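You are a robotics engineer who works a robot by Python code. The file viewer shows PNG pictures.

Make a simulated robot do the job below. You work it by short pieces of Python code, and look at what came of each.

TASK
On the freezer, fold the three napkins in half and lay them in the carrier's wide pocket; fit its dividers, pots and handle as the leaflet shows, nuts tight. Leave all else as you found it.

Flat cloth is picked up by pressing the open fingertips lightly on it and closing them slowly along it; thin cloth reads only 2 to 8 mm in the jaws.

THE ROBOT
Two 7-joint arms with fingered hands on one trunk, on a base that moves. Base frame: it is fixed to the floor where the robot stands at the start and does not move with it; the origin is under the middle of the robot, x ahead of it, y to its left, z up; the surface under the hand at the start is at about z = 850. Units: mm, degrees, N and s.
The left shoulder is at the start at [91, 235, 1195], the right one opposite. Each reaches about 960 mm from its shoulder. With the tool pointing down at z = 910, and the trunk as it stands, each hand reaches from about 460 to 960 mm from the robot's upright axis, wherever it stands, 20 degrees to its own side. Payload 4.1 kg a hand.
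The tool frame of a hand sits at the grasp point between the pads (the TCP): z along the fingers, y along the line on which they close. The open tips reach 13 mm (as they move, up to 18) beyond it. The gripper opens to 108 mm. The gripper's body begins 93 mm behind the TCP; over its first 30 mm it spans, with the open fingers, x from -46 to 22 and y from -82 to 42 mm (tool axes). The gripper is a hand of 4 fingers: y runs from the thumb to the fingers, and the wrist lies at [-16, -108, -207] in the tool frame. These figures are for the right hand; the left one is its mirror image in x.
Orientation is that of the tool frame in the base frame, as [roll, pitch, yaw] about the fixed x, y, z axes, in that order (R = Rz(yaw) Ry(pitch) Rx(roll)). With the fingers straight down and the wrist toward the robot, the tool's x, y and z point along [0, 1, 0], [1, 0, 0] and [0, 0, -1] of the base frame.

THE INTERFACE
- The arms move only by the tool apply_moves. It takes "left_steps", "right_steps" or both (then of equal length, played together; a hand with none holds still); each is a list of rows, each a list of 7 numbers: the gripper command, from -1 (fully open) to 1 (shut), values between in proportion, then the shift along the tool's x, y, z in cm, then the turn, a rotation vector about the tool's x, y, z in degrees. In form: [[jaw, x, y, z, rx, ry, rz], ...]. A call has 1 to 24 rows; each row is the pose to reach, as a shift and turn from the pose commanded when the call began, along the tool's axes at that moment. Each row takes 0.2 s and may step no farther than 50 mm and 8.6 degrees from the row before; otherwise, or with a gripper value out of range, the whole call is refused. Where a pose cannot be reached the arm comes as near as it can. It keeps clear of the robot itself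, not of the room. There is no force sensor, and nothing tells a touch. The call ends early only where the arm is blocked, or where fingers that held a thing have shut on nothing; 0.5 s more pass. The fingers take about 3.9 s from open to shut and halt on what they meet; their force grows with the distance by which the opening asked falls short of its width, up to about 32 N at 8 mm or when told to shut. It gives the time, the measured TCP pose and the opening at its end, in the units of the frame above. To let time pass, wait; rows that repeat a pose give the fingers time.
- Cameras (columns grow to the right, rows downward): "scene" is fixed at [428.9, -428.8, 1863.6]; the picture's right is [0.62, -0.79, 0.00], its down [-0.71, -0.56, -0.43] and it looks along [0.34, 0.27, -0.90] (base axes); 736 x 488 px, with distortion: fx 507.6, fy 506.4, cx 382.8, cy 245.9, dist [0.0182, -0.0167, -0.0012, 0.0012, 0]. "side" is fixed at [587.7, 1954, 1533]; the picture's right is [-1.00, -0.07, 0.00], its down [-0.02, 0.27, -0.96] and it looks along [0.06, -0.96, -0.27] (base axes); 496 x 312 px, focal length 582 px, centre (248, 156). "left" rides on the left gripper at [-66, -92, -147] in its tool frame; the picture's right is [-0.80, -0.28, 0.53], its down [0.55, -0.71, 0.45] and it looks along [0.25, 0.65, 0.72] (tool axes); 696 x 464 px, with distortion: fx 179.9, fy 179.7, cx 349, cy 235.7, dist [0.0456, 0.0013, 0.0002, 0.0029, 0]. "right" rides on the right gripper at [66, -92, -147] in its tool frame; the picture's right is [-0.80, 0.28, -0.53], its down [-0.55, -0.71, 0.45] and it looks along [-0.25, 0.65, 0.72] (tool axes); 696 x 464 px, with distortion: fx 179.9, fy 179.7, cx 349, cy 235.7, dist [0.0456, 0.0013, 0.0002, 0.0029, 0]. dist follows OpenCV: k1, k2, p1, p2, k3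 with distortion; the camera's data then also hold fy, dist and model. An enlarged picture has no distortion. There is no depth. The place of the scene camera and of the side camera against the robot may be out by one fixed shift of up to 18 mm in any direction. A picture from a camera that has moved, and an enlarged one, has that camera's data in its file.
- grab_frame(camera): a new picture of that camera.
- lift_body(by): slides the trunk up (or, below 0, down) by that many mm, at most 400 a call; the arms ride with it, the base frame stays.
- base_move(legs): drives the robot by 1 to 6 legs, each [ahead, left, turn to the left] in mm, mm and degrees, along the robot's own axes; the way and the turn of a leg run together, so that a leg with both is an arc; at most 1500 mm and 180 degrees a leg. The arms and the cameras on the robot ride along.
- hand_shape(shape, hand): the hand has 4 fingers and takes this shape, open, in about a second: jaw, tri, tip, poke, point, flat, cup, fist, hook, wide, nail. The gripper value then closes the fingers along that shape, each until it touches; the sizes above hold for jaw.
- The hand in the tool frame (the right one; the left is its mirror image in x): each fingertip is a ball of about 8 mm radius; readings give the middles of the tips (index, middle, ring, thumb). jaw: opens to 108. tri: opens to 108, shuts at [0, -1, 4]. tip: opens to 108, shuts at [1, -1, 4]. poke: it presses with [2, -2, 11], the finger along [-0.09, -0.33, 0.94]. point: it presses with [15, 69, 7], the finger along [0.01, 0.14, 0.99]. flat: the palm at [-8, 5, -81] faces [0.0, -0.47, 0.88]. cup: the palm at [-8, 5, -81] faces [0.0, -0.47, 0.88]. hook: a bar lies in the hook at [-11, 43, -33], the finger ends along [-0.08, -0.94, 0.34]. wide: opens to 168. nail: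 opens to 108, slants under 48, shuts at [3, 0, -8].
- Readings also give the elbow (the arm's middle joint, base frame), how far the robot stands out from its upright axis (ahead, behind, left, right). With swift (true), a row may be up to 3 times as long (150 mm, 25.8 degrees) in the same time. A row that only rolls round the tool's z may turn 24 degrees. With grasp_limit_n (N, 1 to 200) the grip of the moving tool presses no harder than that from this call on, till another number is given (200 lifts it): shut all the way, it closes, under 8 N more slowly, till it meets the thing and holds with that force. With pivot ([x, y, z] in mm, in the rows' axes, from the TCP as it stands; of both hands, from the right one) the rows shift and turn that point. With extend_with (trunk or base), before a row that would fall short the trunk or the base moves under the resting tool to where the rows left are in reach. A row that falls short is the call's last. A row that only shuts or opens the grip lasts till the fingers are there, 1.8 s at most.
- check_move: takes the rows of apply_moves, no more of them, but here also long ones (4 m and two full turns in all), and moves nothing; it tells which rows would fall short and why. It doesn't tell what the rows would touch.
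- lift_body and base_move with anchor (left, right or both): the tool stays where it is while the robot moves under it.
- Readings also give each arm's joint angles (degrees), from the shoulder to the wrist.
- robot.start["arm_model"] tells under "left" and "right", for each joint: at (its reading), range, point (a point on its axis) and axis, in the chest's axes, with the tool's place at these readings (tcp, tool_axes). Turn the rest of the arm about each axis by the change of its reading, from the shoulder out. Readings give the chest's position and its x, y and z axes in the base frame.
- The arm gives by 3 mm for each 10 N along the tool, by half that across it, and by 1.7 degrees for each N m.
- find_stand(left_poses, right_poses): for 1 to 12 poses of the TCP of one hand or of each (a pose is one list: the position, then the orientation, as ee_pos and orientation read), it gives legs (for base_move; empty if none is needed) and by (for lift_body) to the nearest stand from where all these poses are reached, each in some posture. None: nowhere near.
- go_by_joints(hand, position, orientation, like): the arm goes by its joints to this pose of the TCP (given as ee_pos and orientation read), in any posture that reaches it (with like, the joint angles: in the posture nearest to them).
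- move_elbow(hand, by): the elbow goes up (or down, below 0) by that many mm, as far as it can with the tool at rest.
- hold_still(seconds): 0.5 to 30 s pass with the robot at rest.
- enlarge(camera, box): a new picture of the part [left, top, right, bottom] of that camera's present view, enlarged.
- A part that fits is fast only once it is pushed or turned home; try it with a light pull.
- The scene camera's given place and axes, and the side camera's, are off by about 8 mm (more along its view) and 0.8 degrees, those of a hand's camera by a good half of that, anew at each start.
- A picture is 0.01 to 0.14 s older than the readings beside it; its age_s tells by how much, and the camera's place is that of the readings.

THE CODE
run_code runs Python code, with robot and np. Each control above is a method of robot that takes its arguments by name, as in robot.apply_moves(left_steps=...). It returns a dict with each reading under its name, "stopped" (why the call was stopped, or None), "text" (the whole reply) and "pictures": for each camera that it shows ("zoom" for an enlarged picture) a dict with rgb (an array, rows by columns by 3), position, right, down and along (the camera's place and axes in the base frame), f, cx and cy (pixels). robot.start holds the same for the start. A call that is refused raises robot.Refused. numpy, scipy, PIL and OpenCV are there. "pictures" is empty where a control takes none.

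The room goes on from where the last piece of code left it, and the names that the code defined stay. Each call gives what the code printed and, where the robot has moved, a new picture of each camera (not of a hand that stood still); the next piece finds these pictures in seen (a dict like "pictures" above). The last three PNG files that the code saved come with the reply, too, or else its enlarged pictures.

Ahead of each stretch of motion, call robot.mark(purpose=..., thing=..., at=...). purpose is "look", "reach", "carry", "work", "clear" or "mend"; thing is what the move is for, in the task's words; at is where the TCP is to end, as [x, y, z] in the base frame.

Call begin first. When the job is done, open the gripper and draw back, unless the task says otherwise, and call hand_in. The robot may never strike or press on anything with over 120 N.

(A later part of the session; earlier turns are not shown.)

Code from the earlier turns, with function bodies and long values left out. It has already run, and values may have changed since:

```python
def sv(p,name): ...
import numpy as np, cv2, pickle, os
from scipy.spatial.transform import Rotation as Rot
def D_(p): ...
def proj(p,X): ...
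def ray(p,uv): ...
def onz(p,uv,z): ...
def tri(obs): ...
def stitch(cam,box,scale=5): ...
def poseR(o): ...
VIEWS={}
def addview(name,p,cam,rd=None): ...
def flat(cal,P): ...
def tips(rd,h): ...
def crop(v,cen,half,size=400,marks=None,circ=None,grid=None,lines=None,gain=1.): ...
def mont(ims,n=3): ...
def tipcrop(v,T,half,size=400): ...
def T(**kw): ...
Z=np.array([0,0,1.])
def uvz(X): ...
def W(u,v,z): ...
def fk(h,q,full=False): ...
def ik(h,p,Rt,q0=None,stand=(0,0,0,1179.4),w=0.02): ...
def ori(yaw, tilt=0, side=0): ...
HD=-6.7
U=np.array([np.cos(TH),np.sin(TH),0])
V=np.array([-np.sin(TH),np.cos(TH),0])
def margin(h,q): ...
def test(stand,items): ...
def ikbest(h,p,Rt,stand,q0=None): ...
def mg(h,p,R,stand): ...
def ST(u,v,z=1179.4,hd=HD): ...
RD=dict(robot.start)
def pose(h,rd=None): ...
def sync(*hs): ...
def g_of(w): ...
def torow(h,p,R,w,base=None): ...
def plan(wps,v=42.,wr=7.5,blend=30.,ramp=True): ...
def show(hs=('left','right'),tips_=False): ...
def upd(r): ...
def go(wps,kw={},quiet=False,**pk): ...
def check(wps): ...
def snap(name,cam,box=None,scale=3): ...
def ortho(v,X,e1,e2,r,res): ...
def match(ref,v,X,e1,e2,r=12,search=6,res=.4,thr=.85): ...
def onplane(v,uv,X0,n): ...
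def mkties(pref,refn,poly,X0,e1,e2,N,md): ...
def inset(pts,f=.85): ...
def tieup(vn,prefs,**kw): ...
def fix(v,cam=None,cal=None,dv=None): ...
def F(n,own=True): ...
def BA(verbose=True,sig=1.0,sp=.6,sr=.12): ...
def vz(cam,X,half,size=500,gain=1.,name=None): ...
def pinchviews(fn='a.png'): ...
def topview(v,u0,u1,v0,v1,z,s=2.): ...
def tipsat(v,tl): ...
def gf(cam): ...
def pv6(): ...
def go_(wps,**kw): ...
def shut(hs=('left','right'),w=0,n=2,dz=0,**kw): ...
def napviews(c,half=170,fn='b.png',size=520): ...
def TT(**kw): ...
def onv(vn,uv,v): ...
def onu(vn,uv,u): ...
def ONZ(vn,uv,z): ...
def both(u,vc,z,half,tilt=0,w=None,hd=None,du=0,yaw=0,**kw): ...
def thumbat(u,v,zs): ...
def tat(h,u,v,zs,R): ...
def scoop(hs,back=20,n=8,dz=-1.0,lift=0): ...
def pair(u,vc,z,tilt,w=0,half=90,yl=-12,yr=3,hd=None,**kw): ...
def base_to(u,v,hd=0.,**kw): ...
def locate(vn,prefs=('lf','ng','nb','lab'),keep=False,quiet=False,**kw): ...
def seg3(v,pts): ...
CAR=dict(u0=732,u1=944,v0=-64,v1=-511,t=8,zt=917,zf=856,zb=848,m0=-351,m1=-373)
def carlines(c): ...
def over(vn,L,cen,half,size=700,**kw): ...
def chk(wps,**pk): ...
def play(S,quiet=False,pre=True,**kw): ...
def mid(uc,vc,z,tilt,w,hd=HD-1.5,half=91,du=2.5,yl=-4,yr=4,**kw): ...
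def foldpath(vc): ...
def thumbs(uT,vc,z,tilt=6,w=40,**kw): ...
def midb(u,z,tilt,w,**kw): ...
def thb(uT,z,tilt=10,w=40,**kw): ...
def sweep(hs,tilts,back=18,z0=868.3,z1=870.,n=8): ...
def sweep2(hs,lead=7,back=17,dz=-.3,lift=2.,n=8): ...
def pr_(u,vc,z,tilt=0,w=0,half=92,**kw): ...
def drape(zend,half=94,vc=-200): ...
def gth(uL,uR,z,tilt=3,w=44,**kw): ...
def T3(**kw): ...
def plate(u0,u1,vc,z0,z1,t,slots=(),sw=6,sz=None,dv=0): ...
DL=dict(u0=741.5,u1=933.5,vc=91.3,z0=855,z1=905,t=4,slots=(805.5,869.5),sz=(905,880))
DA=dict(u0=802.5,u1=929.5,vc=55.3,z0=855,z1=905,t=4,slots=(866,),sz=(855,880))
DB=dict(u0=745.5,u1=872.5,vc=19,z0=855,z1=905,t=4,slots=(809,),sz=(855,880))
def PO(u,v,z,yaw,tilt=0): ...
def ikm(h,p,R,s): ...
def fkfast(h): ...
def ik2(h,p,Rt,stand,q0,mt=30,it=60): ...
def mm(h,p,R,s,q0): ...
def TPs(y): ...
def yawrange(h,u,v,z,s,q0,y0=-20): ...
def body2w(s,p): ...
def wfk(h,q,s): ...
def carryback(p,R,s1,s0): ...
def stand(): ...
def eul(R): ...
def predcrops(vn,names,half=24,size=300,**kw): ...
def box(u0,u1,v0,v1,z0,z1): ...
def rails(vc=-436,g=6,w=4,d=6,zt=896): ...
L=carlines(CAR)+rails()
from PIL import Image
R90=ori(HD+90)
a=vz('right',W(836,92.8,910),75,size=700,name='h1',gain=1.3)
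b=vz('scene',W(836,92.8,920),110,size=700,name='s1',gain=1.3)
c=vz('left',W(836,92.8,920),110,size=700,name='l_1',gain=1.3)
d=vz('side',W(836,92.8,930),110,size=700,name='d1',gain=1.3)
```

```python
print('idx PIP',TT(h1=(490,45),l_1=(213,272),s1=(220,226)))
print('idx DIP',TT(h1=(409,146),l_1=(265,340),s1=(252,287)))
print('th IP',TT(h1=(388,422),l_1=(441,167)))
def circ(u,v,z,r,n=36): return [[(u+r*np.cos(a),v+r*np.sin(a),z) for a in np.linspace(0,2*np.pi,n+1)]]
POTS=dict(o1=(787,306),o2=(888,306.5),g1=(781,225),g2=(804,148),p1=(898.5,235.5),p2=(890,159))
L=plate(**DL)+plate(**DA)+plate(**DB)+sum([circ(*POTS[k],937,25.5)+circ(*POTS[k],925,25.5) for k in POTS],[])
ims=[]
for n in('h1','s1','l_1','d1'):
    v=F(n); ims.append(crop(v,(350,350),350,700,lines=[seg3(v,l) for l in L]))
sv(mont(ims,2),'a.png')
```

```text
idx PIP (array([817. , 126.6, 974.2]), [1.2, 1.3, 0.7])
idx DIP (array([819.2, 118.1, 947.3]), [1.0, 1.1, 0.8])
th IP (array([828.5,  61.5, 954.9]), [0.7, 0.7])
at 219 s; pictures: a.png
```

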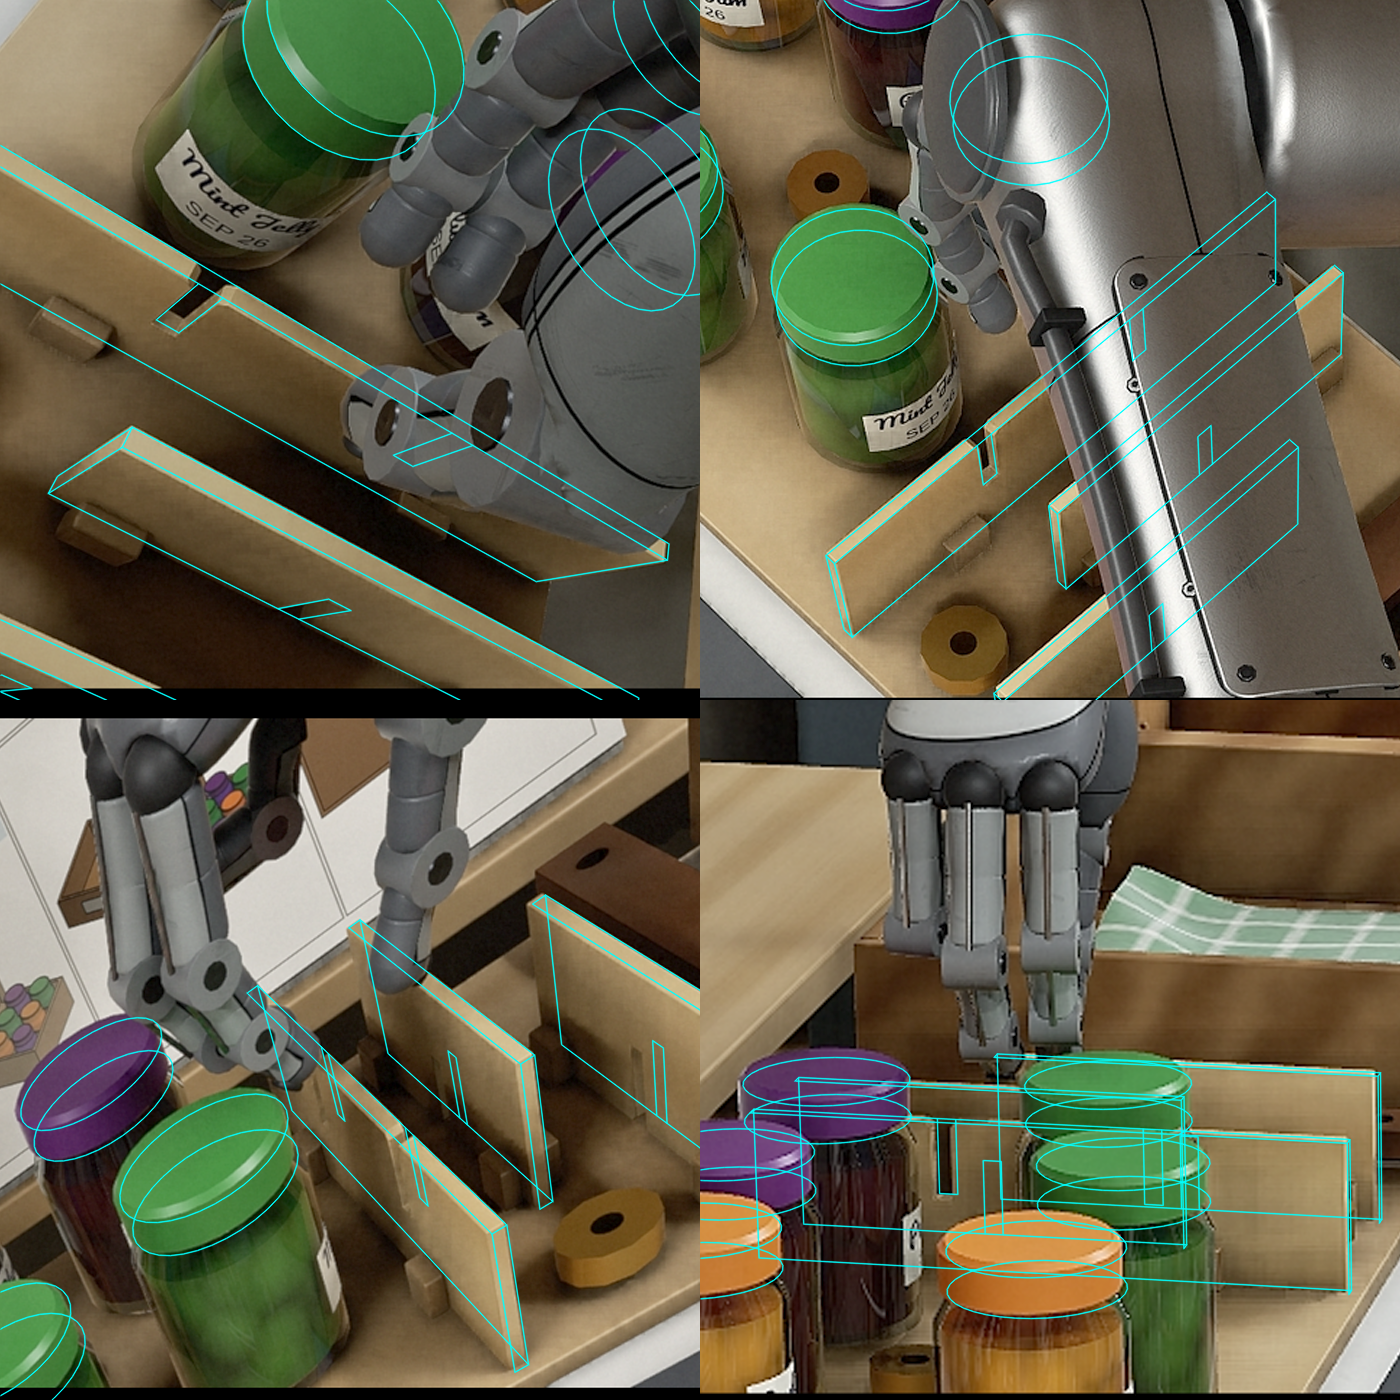

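```python
print('idx tip',TT(h1=(388,238),s1=(292,313),l_1=(290,368)))
print('th tip',TT(h1=(366,412),l_1=(394,268)))
print(uvz(tips(RD,'right')[0]),uvz(tips(RD,'right')[1]),uvz(tips(RD,'right')[3]))
```

```text
idx tip (array([829. , 111. , 929.1]), [1.6, 0.2, 1.6])
th tip (array([836.2,  74. , 932. ]), [2.6, 2.6])
[827.8 108.8 934.2] [845.6 109.2 934.3] [836.7  74.9 934.5]
at 219 s; pictures: none, as the robot has not moved
```

```python
robot.mark(purpose='reach',thing='long divider',at=W(850,93,901.5).tolist())
go([dict(right=(W(850,93,928),R90,17),b=6),dict(right=(W(850,93,901.5),R90,16))],v=14)
shut(('right',))
def four(cen,names=('h1','s1','l_1','d1'),L=None,hs=(75,110,110,110),gain=1.3,out='a.png'):
    ims=[]
    for cam,n,h in zip(('right','scene','left','side'),names,hs):
        if n is None: continue
        try:
            vz(cam,W(*cen),h,size=700,name=n,gain=gain); v=F(n); ims.append(crop(v,(350,350),350,700,lines=[seg3(v,l) for l in (L or [])]))
        except Exception as e: print(cam,e)
    sv(mont(ims,2),out)
four((840,92.8,900))
```

```text
t 220.1 rows 5
right uvz [851.2  92.9 901.2] err [ 1.2 -0.1 -0.3] rot [ 0.2 -0.  -0.2] w 16.3 q [71, 41, -60, 64, 102, -61, -40] [[10.3, 15.8, 4.1], [-9.0, 16.1, 3.6], [-27.0, -8.1, -59.1], [0.2, -16.4, 3.3]]
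t 222.5 rows 2
right uvz [851.   93.3 901.4] err [ 1.   0.3 -0.1] rot [ 0.3  0.1 -0.1] w 0.4 q [71, 41, -60, 64, 102, -61, -40] [[9.2, 7.2, 3.9], [-11.1, 6.7, 3.1], [-27.2, -3.4, -70.5], [1.0, -8.1, 2.4]]
at 223 s; pictures: scene, right, side, a.png
```

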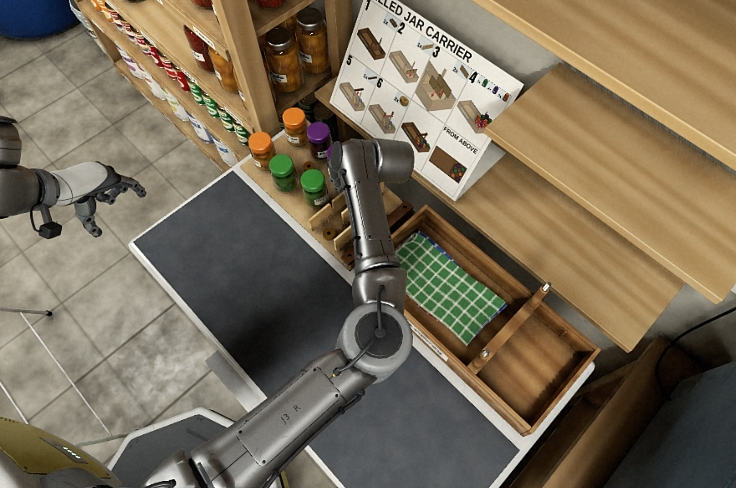

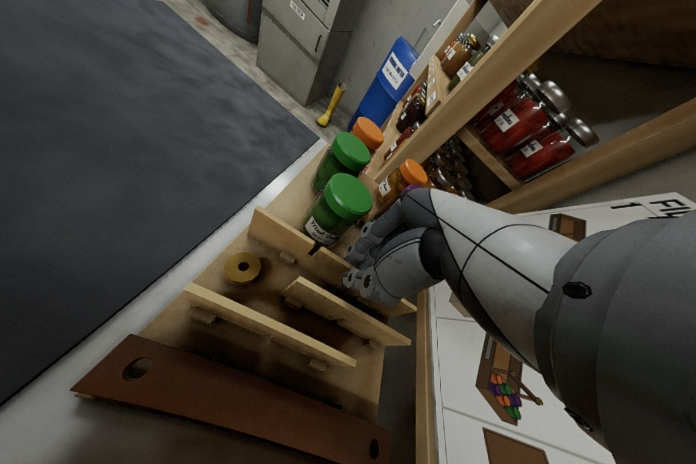

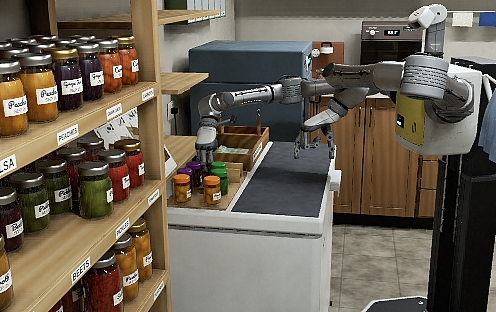

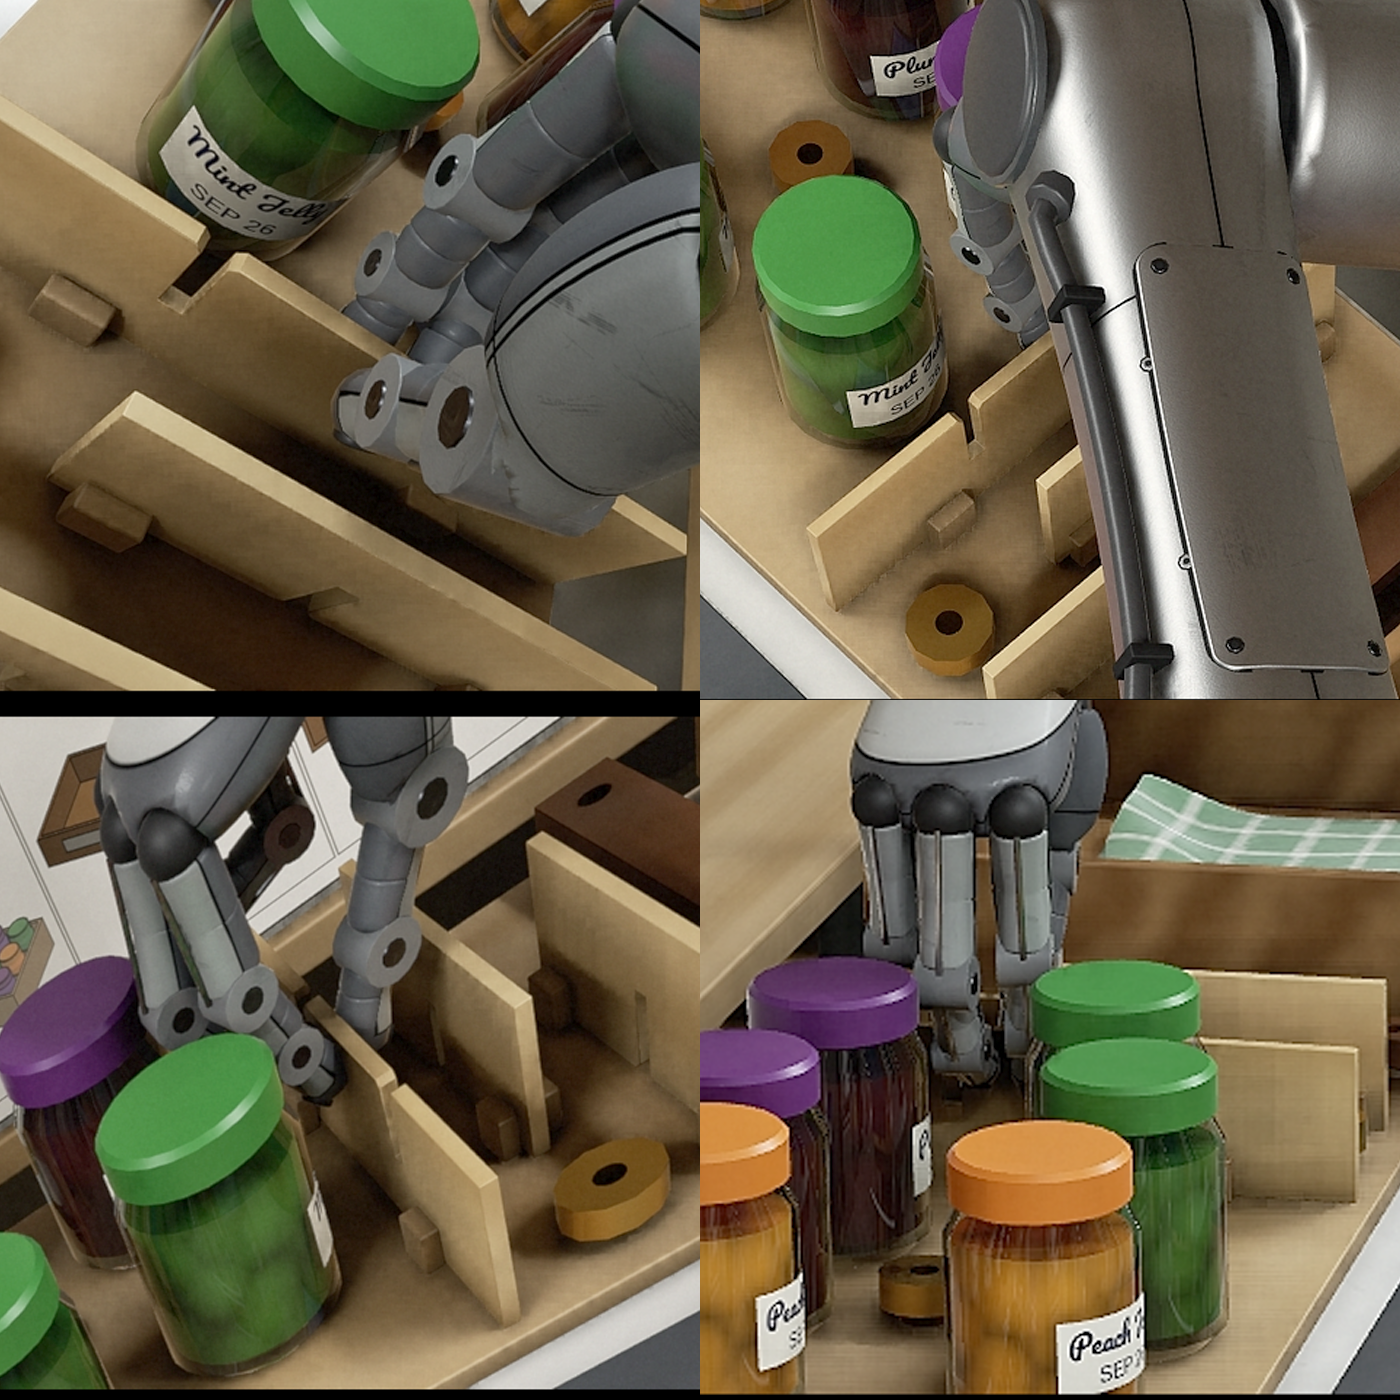

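```python
robot.mark(purpose='carry',thing='long divider',at=W(851,-436,903).tolist())
pg,Rg=pose('right')
go([dict(right=(W(850,93,920),R90,0),v=10,b=0),dict(right=(W(850,93,975),R90,0),v=30,b=15),dict(right=(W(850,60,1020),R90,0))])
p,R=pose('right')
def inhand(L,pg,Rg,p,R): return [[tuple(uvz(p+R@Rg.T@(W(*q)-pg))) for q in l] for l in L]
L=inhand(plate(**DL),pg,Rg,p,R)
four((838,60,1000),L=L,hs=(110,120,120,120))
```

```text
t 224.2 rows 6
right uvz [ 851.2   59.  1019.9] err [ 1.2 -1.  -0.1] rot [ 0.3 -0.  -0.3] w 0.4 q [78, 50, -58, 70, 107, -69, -36] [[9.2, 7.2, 3.9], [-12.0, 6.2, 3.2], [-27.2, -3.4, -70.5], [1.0, -8.1, 2.4]]
at 224 s; pictures: scene, right, side, a.png
```

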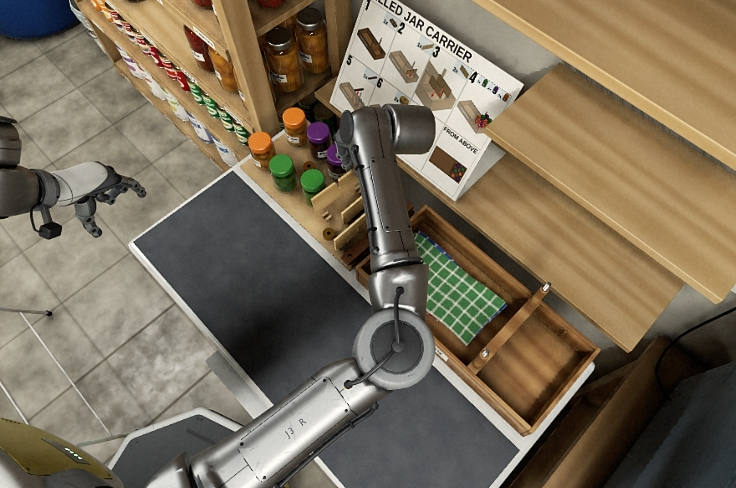

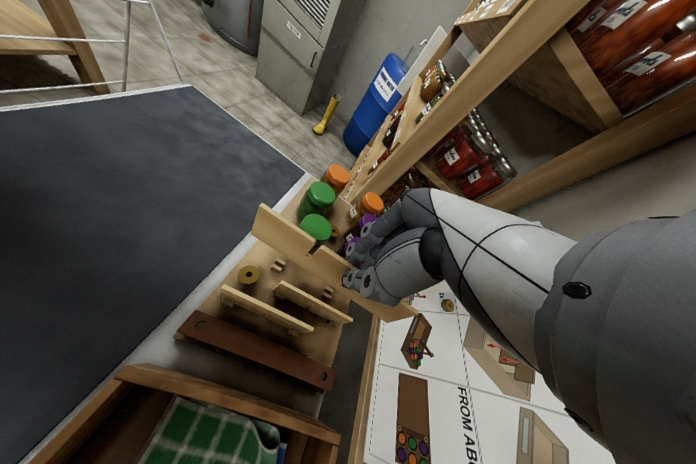

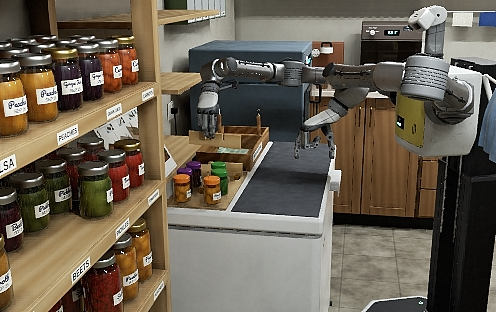

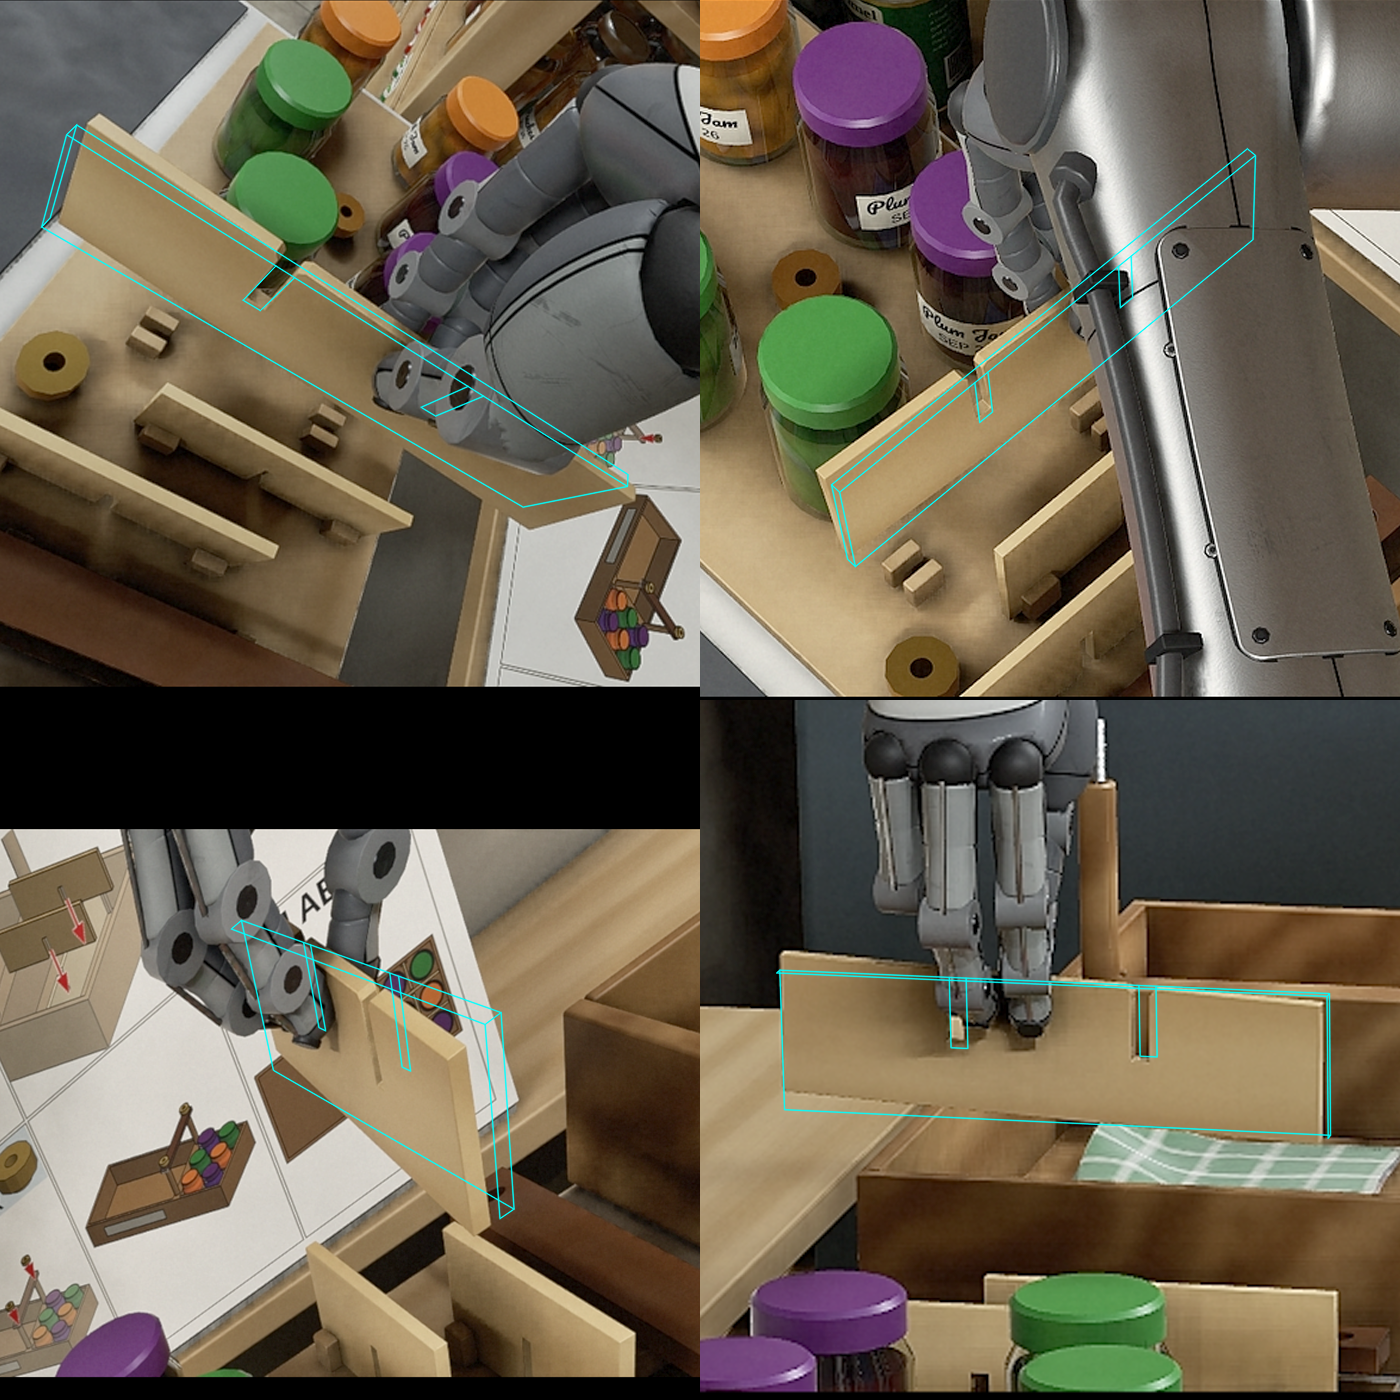

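```python
from scipy.optimize import least_squares
def fitpose(obs,cen,x0=None,wts=None):
    """obs: list of (viewname, modelpoint uvz, pixel). returns transform (Rm,t): X=Rm@(q-cen)+t in uvz"""
    cen=np.array(cen,float)
    def res(x):
        Rm=Rot.from_rotvec(np.radians(x[3:])).as_matrix(); o=[]
        for vn,q,uv in obs:
            v=FV[vn]; X=W(*(Rm@(np.array(q)-cen)+x[:3])); d=(X-v['position'])@v['along']
            o+=list((proj(v,X)[0]-uv)*d/v['f']*(wts or {}).get(v['cam'],1.))
        return np.array(o)
    FV={o[0]:F(o[0]) for o in obs}
    s=least_squares(res,x0); return s.x,s.fun.reshape(-1,2)
def xf(L,x,cen):
    Rm=Rot.from_rotvec(np.radians(x[3:])).as_matrix()
    return [[tuple(Rm@(np.array(q)-cen)+x[:3]) for q in l] for l in L]
cenL=np.array([837.5,92.8,880])
A_=(740.5,90.8,905);B_=(740.5,94.8,905);C_=(740.5,90.8,855);C2=(740.5,94.8,855);D_2=(934.5,90.8,905);E_=(934.5,94.8,905);Fb=(934.5,90.8,855);Fb2=(934.5,94.8,855)
obs=[('h1',B_,(93,114)),('h1',A_,(87,124)),('h1',C_,(59,221)),('h1',D_2,(635,501)),('h1',E_,(634,490)),('h1',Fb,(531,529)),
('s1',B_,(116,470)),('s1',A_,(123,479)),('s1',C_,(147,555)),
('l_1',B_,(451,356)),('l_1',A_,(466,346)),('l_1',C_,(490,527)),('l_1',C2,(475,537)),
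('d1',B_,(620,302)),('d1',C2,(622,438)),('d1',E_,(79,253)),('d1',Fb2,(84,391))]
x,r=fitpose(obs,cenL,[838,59,999,0,0,-5]); print(x.round(2)); print(r.round(1).tolist())
Lx=xf(plate(**DL),x,cenL)
ims=[]
for cam in('right','scene','left','side'):
    for q in (Lx[0][0],Lx[1][1],Lx[0][1],Lx[2][1]):
        n='z%s%d'%(cam,len(ims)%4)
        try:
            vz(cam,W(*q),14,size=350,name=n,gain=1.2); v=F(n); ims.append(crop(v,(175,175),175,350,lines=[seg3(v,l) for l in Lx]))
        except Exception as e: ims.append(np.zeros((350,350,3),np.uint8))
sv(mont(ims,4),'a.png')
```

```text
[ 838.5   58.4 1000.1   -2.6   -1.9   -4.5]
[[0.9, -1.0], [-0.2, -1.5], [-0.3, -0.9], [0.7, 0.3], [1.3, -0.0], [-0.3, -0.0], [0.0, 0.2], [0.1, -0.2], [0.2, -0.2], [0.4, -0.4], [0.6, -0.9], [0.2, -0.4], [0.5, -0.6], [0.1, 1.5], [-1.1, 2.9], [0.7, 0.8], [-0.1, 0.6]]
at 224 s; pictures: a.png
```

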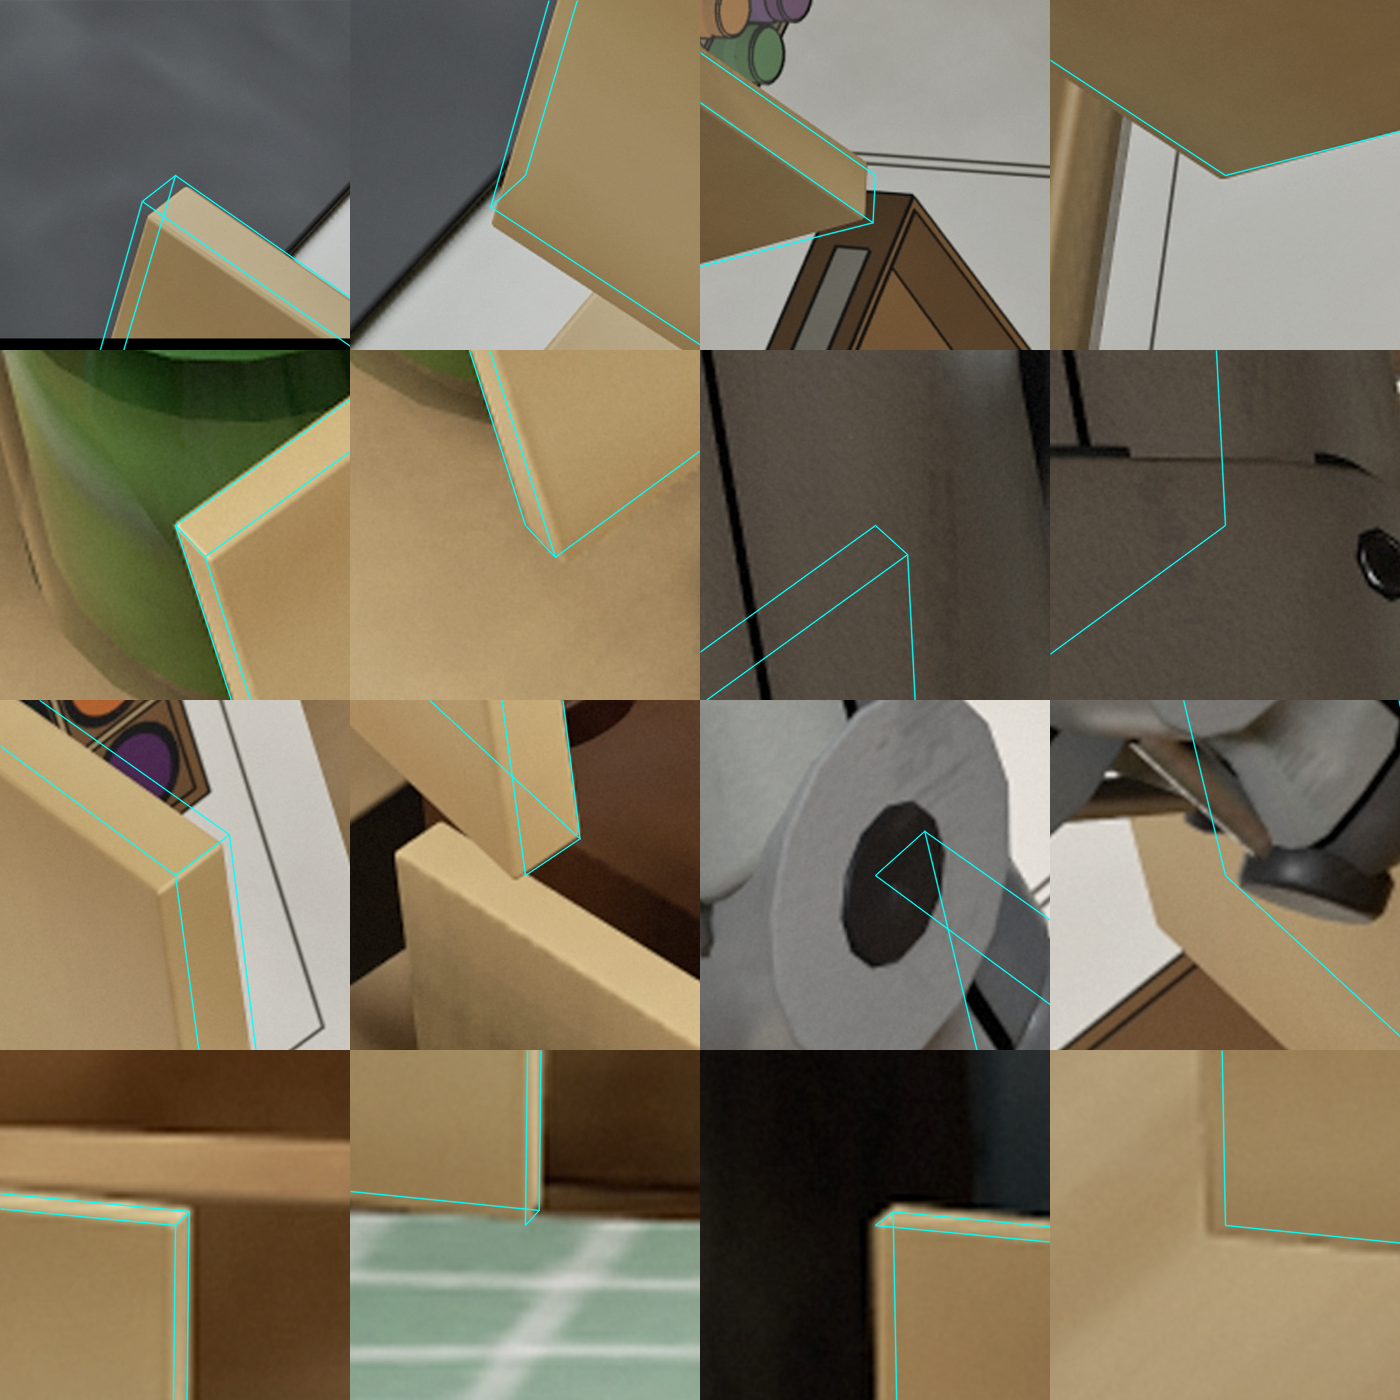

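```python
MU=np.array([U,V,Z]).T  # uvz->base
def hold(x):
    """object pose in commanded tool frame"""
    p,R=pose('right'); Ro=MU@Rot.from_rotvec(np.radians(x[3:])).as_matrix(); return R.T@(W(*x[:3])-p),R.T@Ro
def hand_for(H,c,rv=(0,0,0),yaw=0):
    Ro=MU@Rot.from_rotvec(np.radians(rv)).as_matrix()@Rot.from_euler('z',yaw,degrees=True).as_matrix(); R=Ro@H[1].T; return W(*c)-R@H[0],R
def objnow(H):
    p,R=pose('right'); return np.r_[uvz(p+R@H[0]),np.degrees(Rot.from_matrix(MU.T@R@H[1]).as_rotvec())]
HL=hold(x); print(HL[0],objnow(HL))
wps=[dict(right=(*hand_for(HL,(838,-150,1075)),0),b=60),dict(right=(*hand_for(HL,(838,-436,1077)),0),b=35),dict(right=(*hand_for(HL,(838,-436.2,952)),0),v=32)]
print([uvz(w['right'][0]) for w in wps])
go(wps)
xo=objnow(HL); print(xo)
L=xf(plate(**DL),xo,cenL)+carlines(CAR)+rails(zt=900,d=4.5)
four((838,-436,930),L=L,hs=(130,130,130,130),names=('h2','s2',None,'d2'))
```

```text
[12.7 -0.8 19.8] [ 838.5   58.4 1000.1   -2.6   -1.9   -4.5]
[array([ 851.3, -149.3, 1094.4]), array([ 851.3, -435.3, 1096.4]), array([ 851.3, -435.5,  971.4])]
NOT PLAYED (17 rows): right hand would fall short: row 12, 13, 14, 15, 16, 17 (row 12: joint 6 at its end (1 is at the shoulder); short by 11.0 mm and 0.0 degrees; no clear posture reaches the last pose from here; it does with the base 0.0 mm ahead and -100.0 to the left; it does with the tool turned by [-1.0, -30.0, -2.0] degrees about the base axes; with extend_with the robot looks for a place from which the rows are in reach)
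Traceback (most recent call last):
  File "code104", line 12, in <module>
    go(wps)
    ~~^^^^^
  File "code12", line 58, in go
    def go(wps,kw={},quiet=False,**pk): return play(plan(wps,**pk),quiet=quiet,**kw)
                                               ~~~~^^^^^^^^^^^^^^^^^^^^^^^^^^^^^^^^^
  File "code51", line 8, in play
    print('NOT PLAYED (%d rows):'%n,'\n'.join(l for l in t.split('\n') if 'fingertips at' not in l)); raise RuntimeError('reach')
                                                                                                      ^^^^^^^^^^^^^^^^^^^^^^^^^^^
RuntimeError: reach
at 224 s; pictures: scene, side
```

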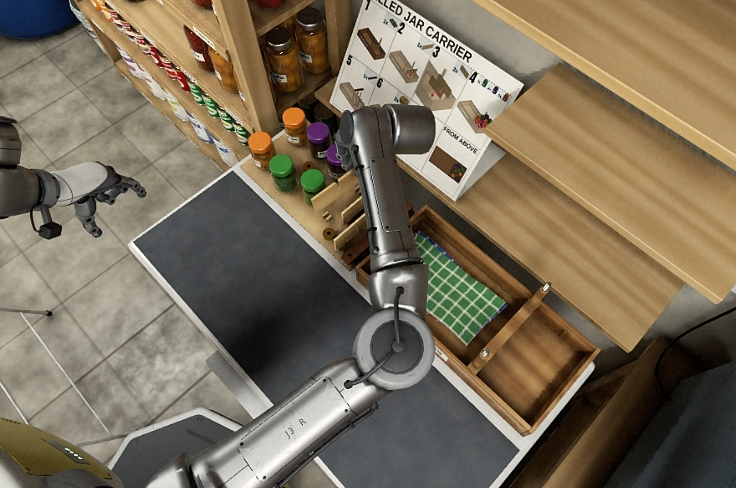

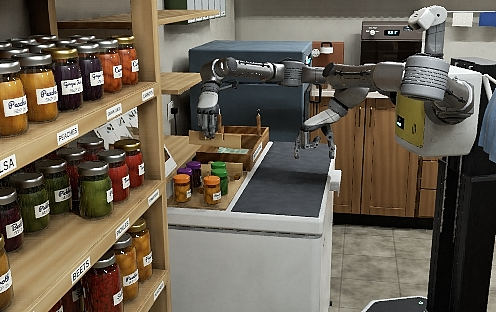

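```python
s=stand(); q=np.array(RD['right_joint angles'])
print(q)
for w in wps+[dict(right=(*hand_for(HL,(838,-436.2,881)),0))]:
    q,e=ik2('right',w['right'][0],w['right'][1],s,q); print(uvz(w['right'][0]),q.round(),round(e,1),margin('right',q).round(), [uvz(a).round().tolist() for a in wfk('right',q,s)[2][[3,5]]])
# what the robot itself says
for z in (1077,952,881):
    p_,R_=hand_for(HL,(838,-436,z))
    print(robot.find_stand(right_poses=[list(p_)+list(eul(R_))])['text'][:300])
```

```text
[ 78.2  49.5 -58.   69.9 106.6 -69.2 -35.8]
[ 851.3 -149.3 1094.4] [ 75.  67. -50.  66. 121. -87. -54.] 0.0 28.0 [[567.0, -384.0, 1228.0], [882.0, -266.0, 1295.0]]
[ 851.3 -435.3 1096.4] [  79.   72.  -46.   25.  111. -112.  -90.] 15.3 3.0 [[553.0, -402.0, 1257.0], [863.0, -543.0, 1303.0]]
[ 851.3 -435.5  971.4] [  70.   64.  -40.   14.  105. -107. -102.] 10.8 8.0 [[572.0, -376.0, 1199.0], [870.0, -546.0, 1177.0]]
[ 851.3 -435.5  900.4] [  63.   61.  -28.   14.   96. -104. -105.] 13.9 11.0 [[571.0, -375.0, 1159.0], [867.0, -544.0, 1108.0]]
legs: [[-75.0, -300.0, 0.0], [0.0, 0.0, 15.0]]
by: 100.0
legs: [[-75.0, -300.0, 0.0], [0.0, 0.0, 15.0]]
by: 0.0
legs: [[-75.0, -300.0, 0.0], [0.0, 0.0, 15.0]]
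by: -100.0
at 224 s; pictures: scene, side
```

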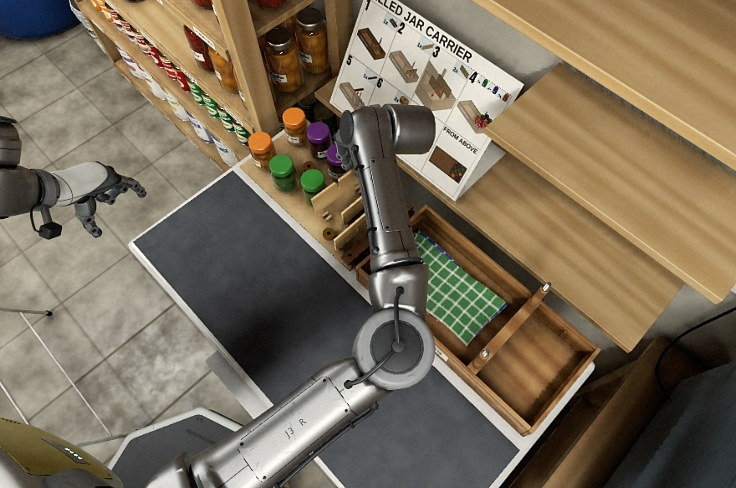

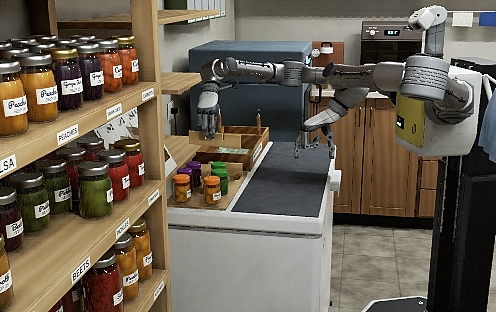

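```python
q0=np.array(RD['right_joint angles'])
def ST(u,v,hd,zc=1179): 
    p=W(u,v,0); return (p[0],p[1],hd,zc)
def mg(pr,s,q=None,it=40):
    q,e=ik2('right',pr[0],pr[1],s,q0 if q is None else q,mt=25,it=it); 
    if e>1.0: q,e=ik2('right',pr[0],pr[1],s,q,mt=8,it=it)
    return round(margin('right',q)) if e<1.5 else -round(e)
T=dict(Lhi=hand_for(HL,(838,-436,1077)),Llo=hand_for(HL,(838,-436,881)),Lnom=PO(838,-436,901,90),
 DA=PO(896,56.8,901,90),DB=PO(839,20.5,901,90),S1=PO(871,-466,903,0),S1h=PO(871,-406,1080,0),
 o1=PO(787,306,935,45),o2=PO(888,306,935,45),o2h=PO(888,306,1030,45),cF=PO(903,-468,940,45),cFh=PO(903,-468,1120,45),cFm=PO(903,-468,940,-45),H=PO(836,-360,1045,90))
print(list(T))
for st_ in [(56,-27,14.1),(90,-27,14.1),(90,-60,14),(90,-100,14),(90,-27,5),(90,0,0),(90,-60,5),(90,-100,25),(90,-150,25),(90,-150,14),(90,-200,30),(90,40,-5),(90,80,-10)]:
    print(st_,[mg(T[k],ST(*st_)) for k in T])
```

```text
['Lhi', 'Llo', 'Lnom', 'DA', 'DB', 'S1', 'S1h', 'o1', 'o2', 'o2h', 'cF', 'cFh', 'cFm', 'H']
(56, -27, 14.1) [-15, -16, 25, 42, 54, 54, 49, 46, -12, -10, 46, 34, 48, 24]
(90, -27, 14.1) [10, 21, 32, 52, 58, 49, 42, 48, 38, 41, 42, 39, 48, 29]
(90, -60, 14) [15, 25, 36, 52, 58, 46, 40, 42, -5, -2, 45, 42, 44, 32]
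(90, -100, 14) [18, 31, 37, 50, 59, 43, 37, 35, -35, -25, 49, 46, 40, 35]
(90, -27, 5) [-8, -4, 28, 40, 54, 54, 47, 33, -26, -21, 52, 37, 43, 26]
(90, 0, 0) [-20, -21, 19, 20, 52, 60, 53, 30, -32, -27, 40, 29, 44, 22]
(90, -60, 5) [12, 21, 32, 29, 55, 51, 45, 27, -50, -39, 54, 40, 40, 28]
(90, -100, 25) [20, 23, 21, 57, 53, 36, 30, 53, 43, 44, 27, 37, 43, 25]
(90, -150, 25) [25, 24, 24, 57, 57, 36, 29, 45, -19, -15, 37, 38, 40, 29]
(90, -150, 14) [21, 36, 39, 37, 59, 40, 35, 20, -70, -60, 55, 49, 34, 38]
(90, -200, 30) [20, 20, 19, 59, 57, 32, 26, 43, -35, -30, 37, 32, 36, 26]
(90, 40, -5) [-47, -48, -25, -12, 49, 70, 55, 29, -32, -27, -17, -22, 48, 17]
(90, 80, -10) [-76, -73, -43, -24, 45, 59, 55, 28, -33, -28, -37, -42, 52, -20]
at 224 s; pictures: none, as the robot has not moved
```

```python
x_,y_,h_=RD['robot x, y, heading']
a=vz('scene',np.array([x_+200,y_+50,250]),380,size=700,name='bs',gain=1.5)
b=gf('left'); VIEWS['bl']=b
c=vz('side',np.array([x_+200,y_+50,350]),380,size=700,name='bd',gain=1.5)
ang=np.linspace(0,2*np.pi,73)
def ring(r,z): return [tuple(uvz([x_+r*np.cos(t),y_+r*np.sin(t),z])) for t in ang]
sv(mont([a['rgb'],c['rgb']],2),'a.png'); sv(cv2.resize(b['rgb'],(1392,928)),'b.png')
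```

```text
at 224 s; pictures: a.png, b.png
```

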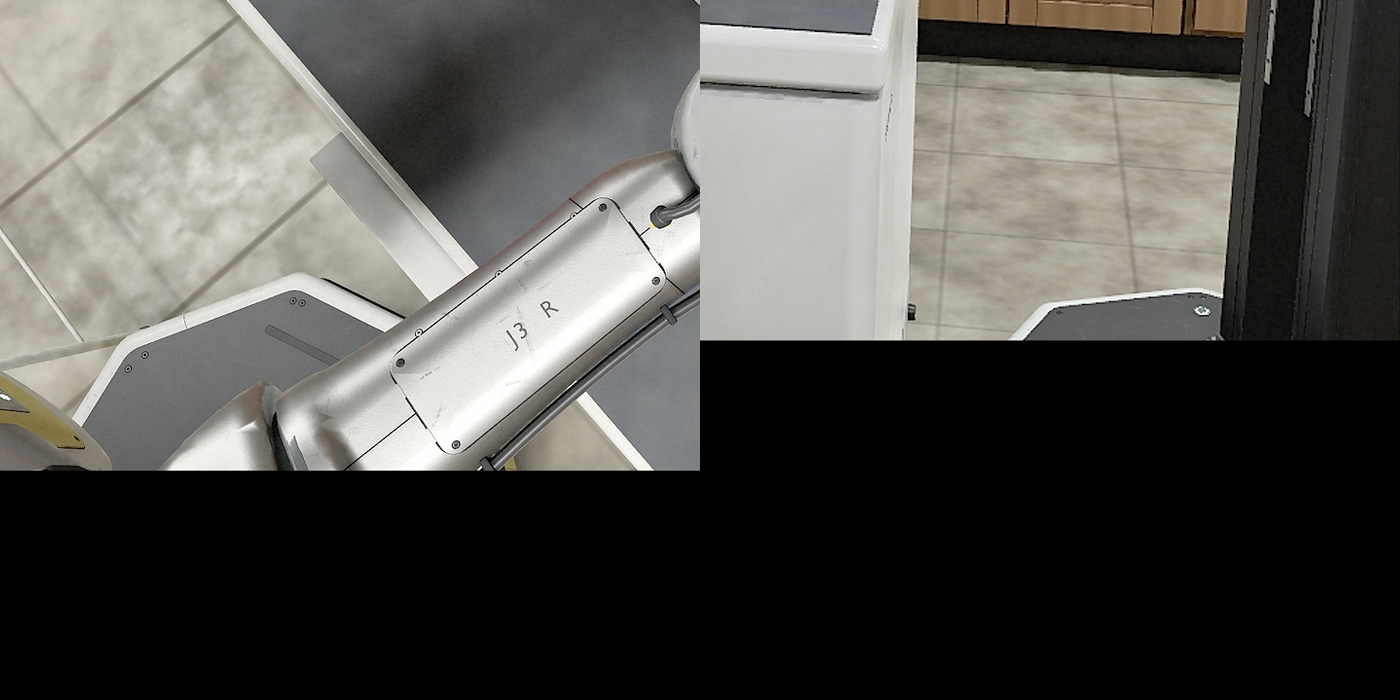

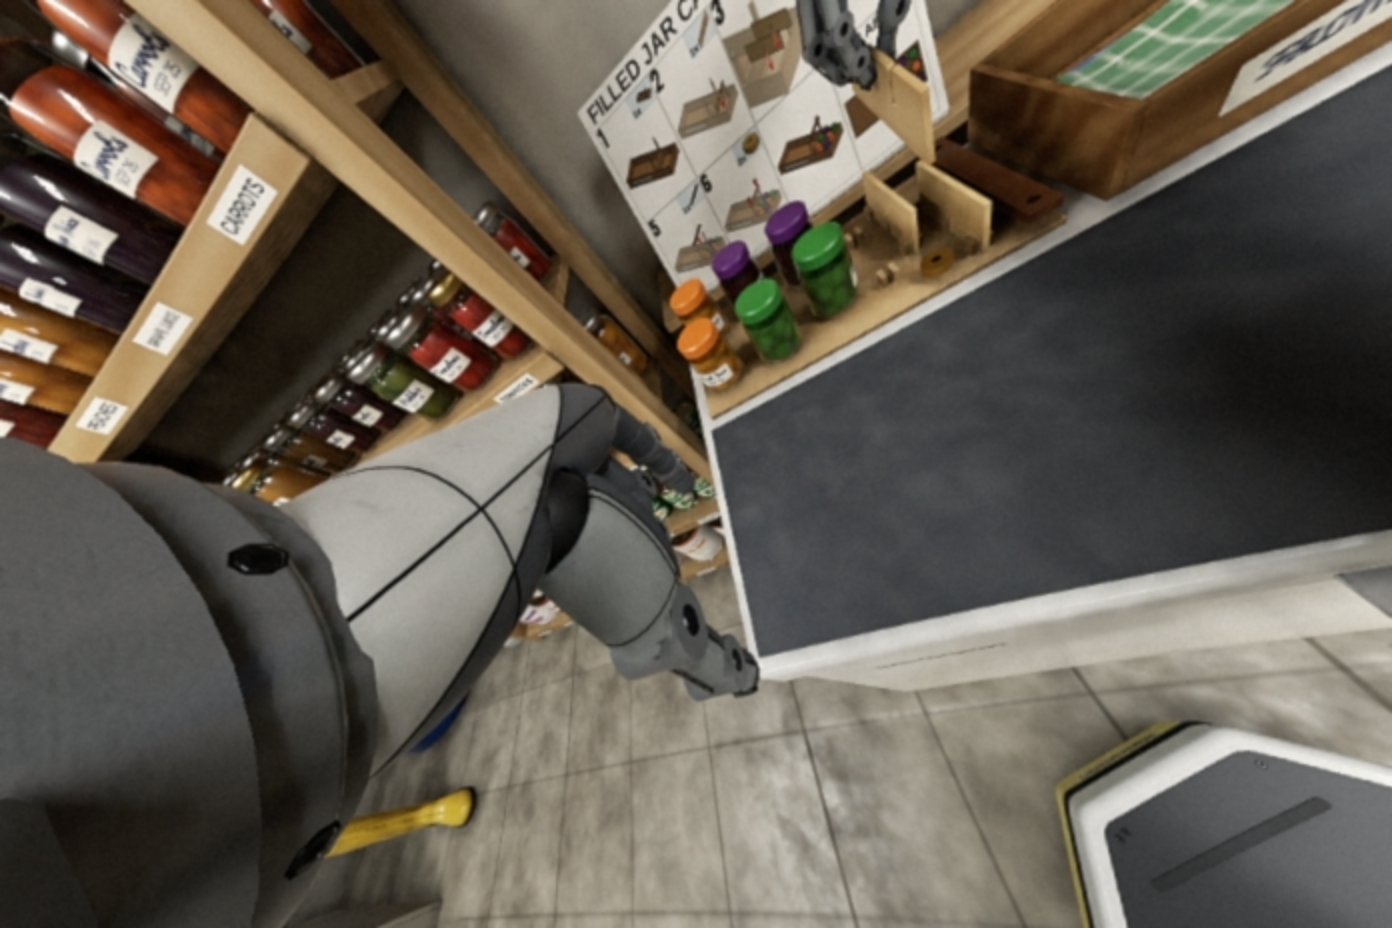

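```python
c1=TT(bs=(297,301),bl=(1122/2,836/2)); print('screws FL',c1)
zt=c1[0][2]
print('corner FL top',ONZ('bl',(1075/2,795/2),zt),'FR top',ONZ('bl',(1200/2,726/2),zt))
for zz in(60,100,150): print(zz,'bumper FL',ONZ('bl',(1058/2,783/2),zz),'FR',ONZ('bl',(1172/2,722/2),zz))
print('freezer foot',ONZ('bl',(910/2,690/2),40),ONZ('bl',(1390/2,632/2),40))
print('knob',onv('bd',(215,312),-100),onv('bd',(215,312),-400))
print(uvz([x_,y_,0]))
```

```text
screws FL (array([237.5, 136.9, 251.8]), [0.5, 0.5])
corner FL top [277.  159.6 251.8] FR top [342.3 -18.2 251.8]
60 bumper FL [268.9 161.9  60. ] FR [339.3 -38.9  60. ]
100 bumper FL [273.4 163.8 100. ] FR [341.2 -29.9 100. ]
150 bumper FL [278.9 166.1 150. ] FR [343.6 -18.6 150. ]
freezer foot [435.5 333.   40. ] [ 427.6 -337.5   40. ]
knob [ 408.1 -100.   298.6] [ 417.  -400.   124.8]
[ 56. -27.   0.]
at 224 s; pictures: none, as the robot has not moved
```

```python
print(list(T)); print(uvz(RD['left_elbow']))
for st_ in [(93,-35,14.1),(93,-45,14.1),(93,-50,16),(93,-60,17.5),(93,-50,16,1230)]:
    print(st_,[mg(T[k],ST(*st_)) for k in T])
```

```text
['Lhi', 'Llo', 'Lnom', 'DA', 'DB', 'S1', 'S1h', 'o1', 'o2', 'o2h', 'cF', 'cFh', 'cFm', 'H']
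[ 184.3  565.4 1311. ]
(93, -35, 14.1) [13, 22, 34, 53, 58, 48, 41, 47, 37, 40, 42, 41, 47, 31]
(93, -45, 14.1) [14, 24, 35, 53, 58, 47, 40, 45, 33, 37, 43, 42, 46, 31]
(93, -50, 16) [15, 26, 33, 54, 57, 45, 39, 47, 37, 40, 40, 43, 47, 33]
(93, -60, 17.5) [16, 28, 31, 54, 57, 44, 37, 48, 38, 41, 39, 45, 47, 33]
(93, -50, 16, 1230) [18, 27, 34, 56, 60, 49, 38, 45, 33, 39, 40, 44, 50, 34]
at 224 s; pictures: none, as the robot has not moved
```

```python
robot.mark(purpose='carry',thing='long divider',at=W(851,-436,903).tolist())
base_to(93,-52,16); sync()
print(RD['robot x, y, heading'])
wps=[dict(right=(*hand_for(HL,(838,-150,1070)),0),b=60),dict(right=(*hand_for(HL,(838,-436,1072)),0),b=25),dict(right=(*hand_for(HL,(838,-436.2,952)),0),v=32)]
go(wps)
xo=objnow(HL); print(xo)
L=xf(plate(**DL),xo,cenL)+carlines(CAR)+rails(zt=900,d=4.5)
four((838,-436,930),L=L,hs=(130,130,130,130),names=('h2','s2',None,'d2'))
```

```text
t 225.8 base [ 87.2 -48.1] 16.2
left uvz [ 494.4  284.5 1030.3] err [ 7. -4.  0.] rot [-0.  -0.  -0.2] w 90.4 q [95, 73, -80, 130, -110, 69, -106] 
right uvz [ 884.7   61.8 1019.9] err [ 7.3 -6.2 -0.1] rot [ 0.2  0.  -0.4] w 0.4 q [78, 50, -58, 70, 107, -69, -36] 
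[81.0, -57.9, 16.2]
t 230.4 rows 17
right uvz [ 850.8 -434.9  970.9] err [-0.6  0.6 -0.5] rot [ 0.1  0.1 -0. ] w 0.0 q [52, 83, -47, 54, 130, -93, -86] [[11.6, 5.2, 3.6], [-7.5, 6.8, 4.3], [-27.2, -3.4, -70.5], [1.2, -8.4, 2.4]]
[ 837.4 -435.6  951.5    0.1    0.1   -0. ]
at 230 s; pictures: scene, right, left, side, a.png
```

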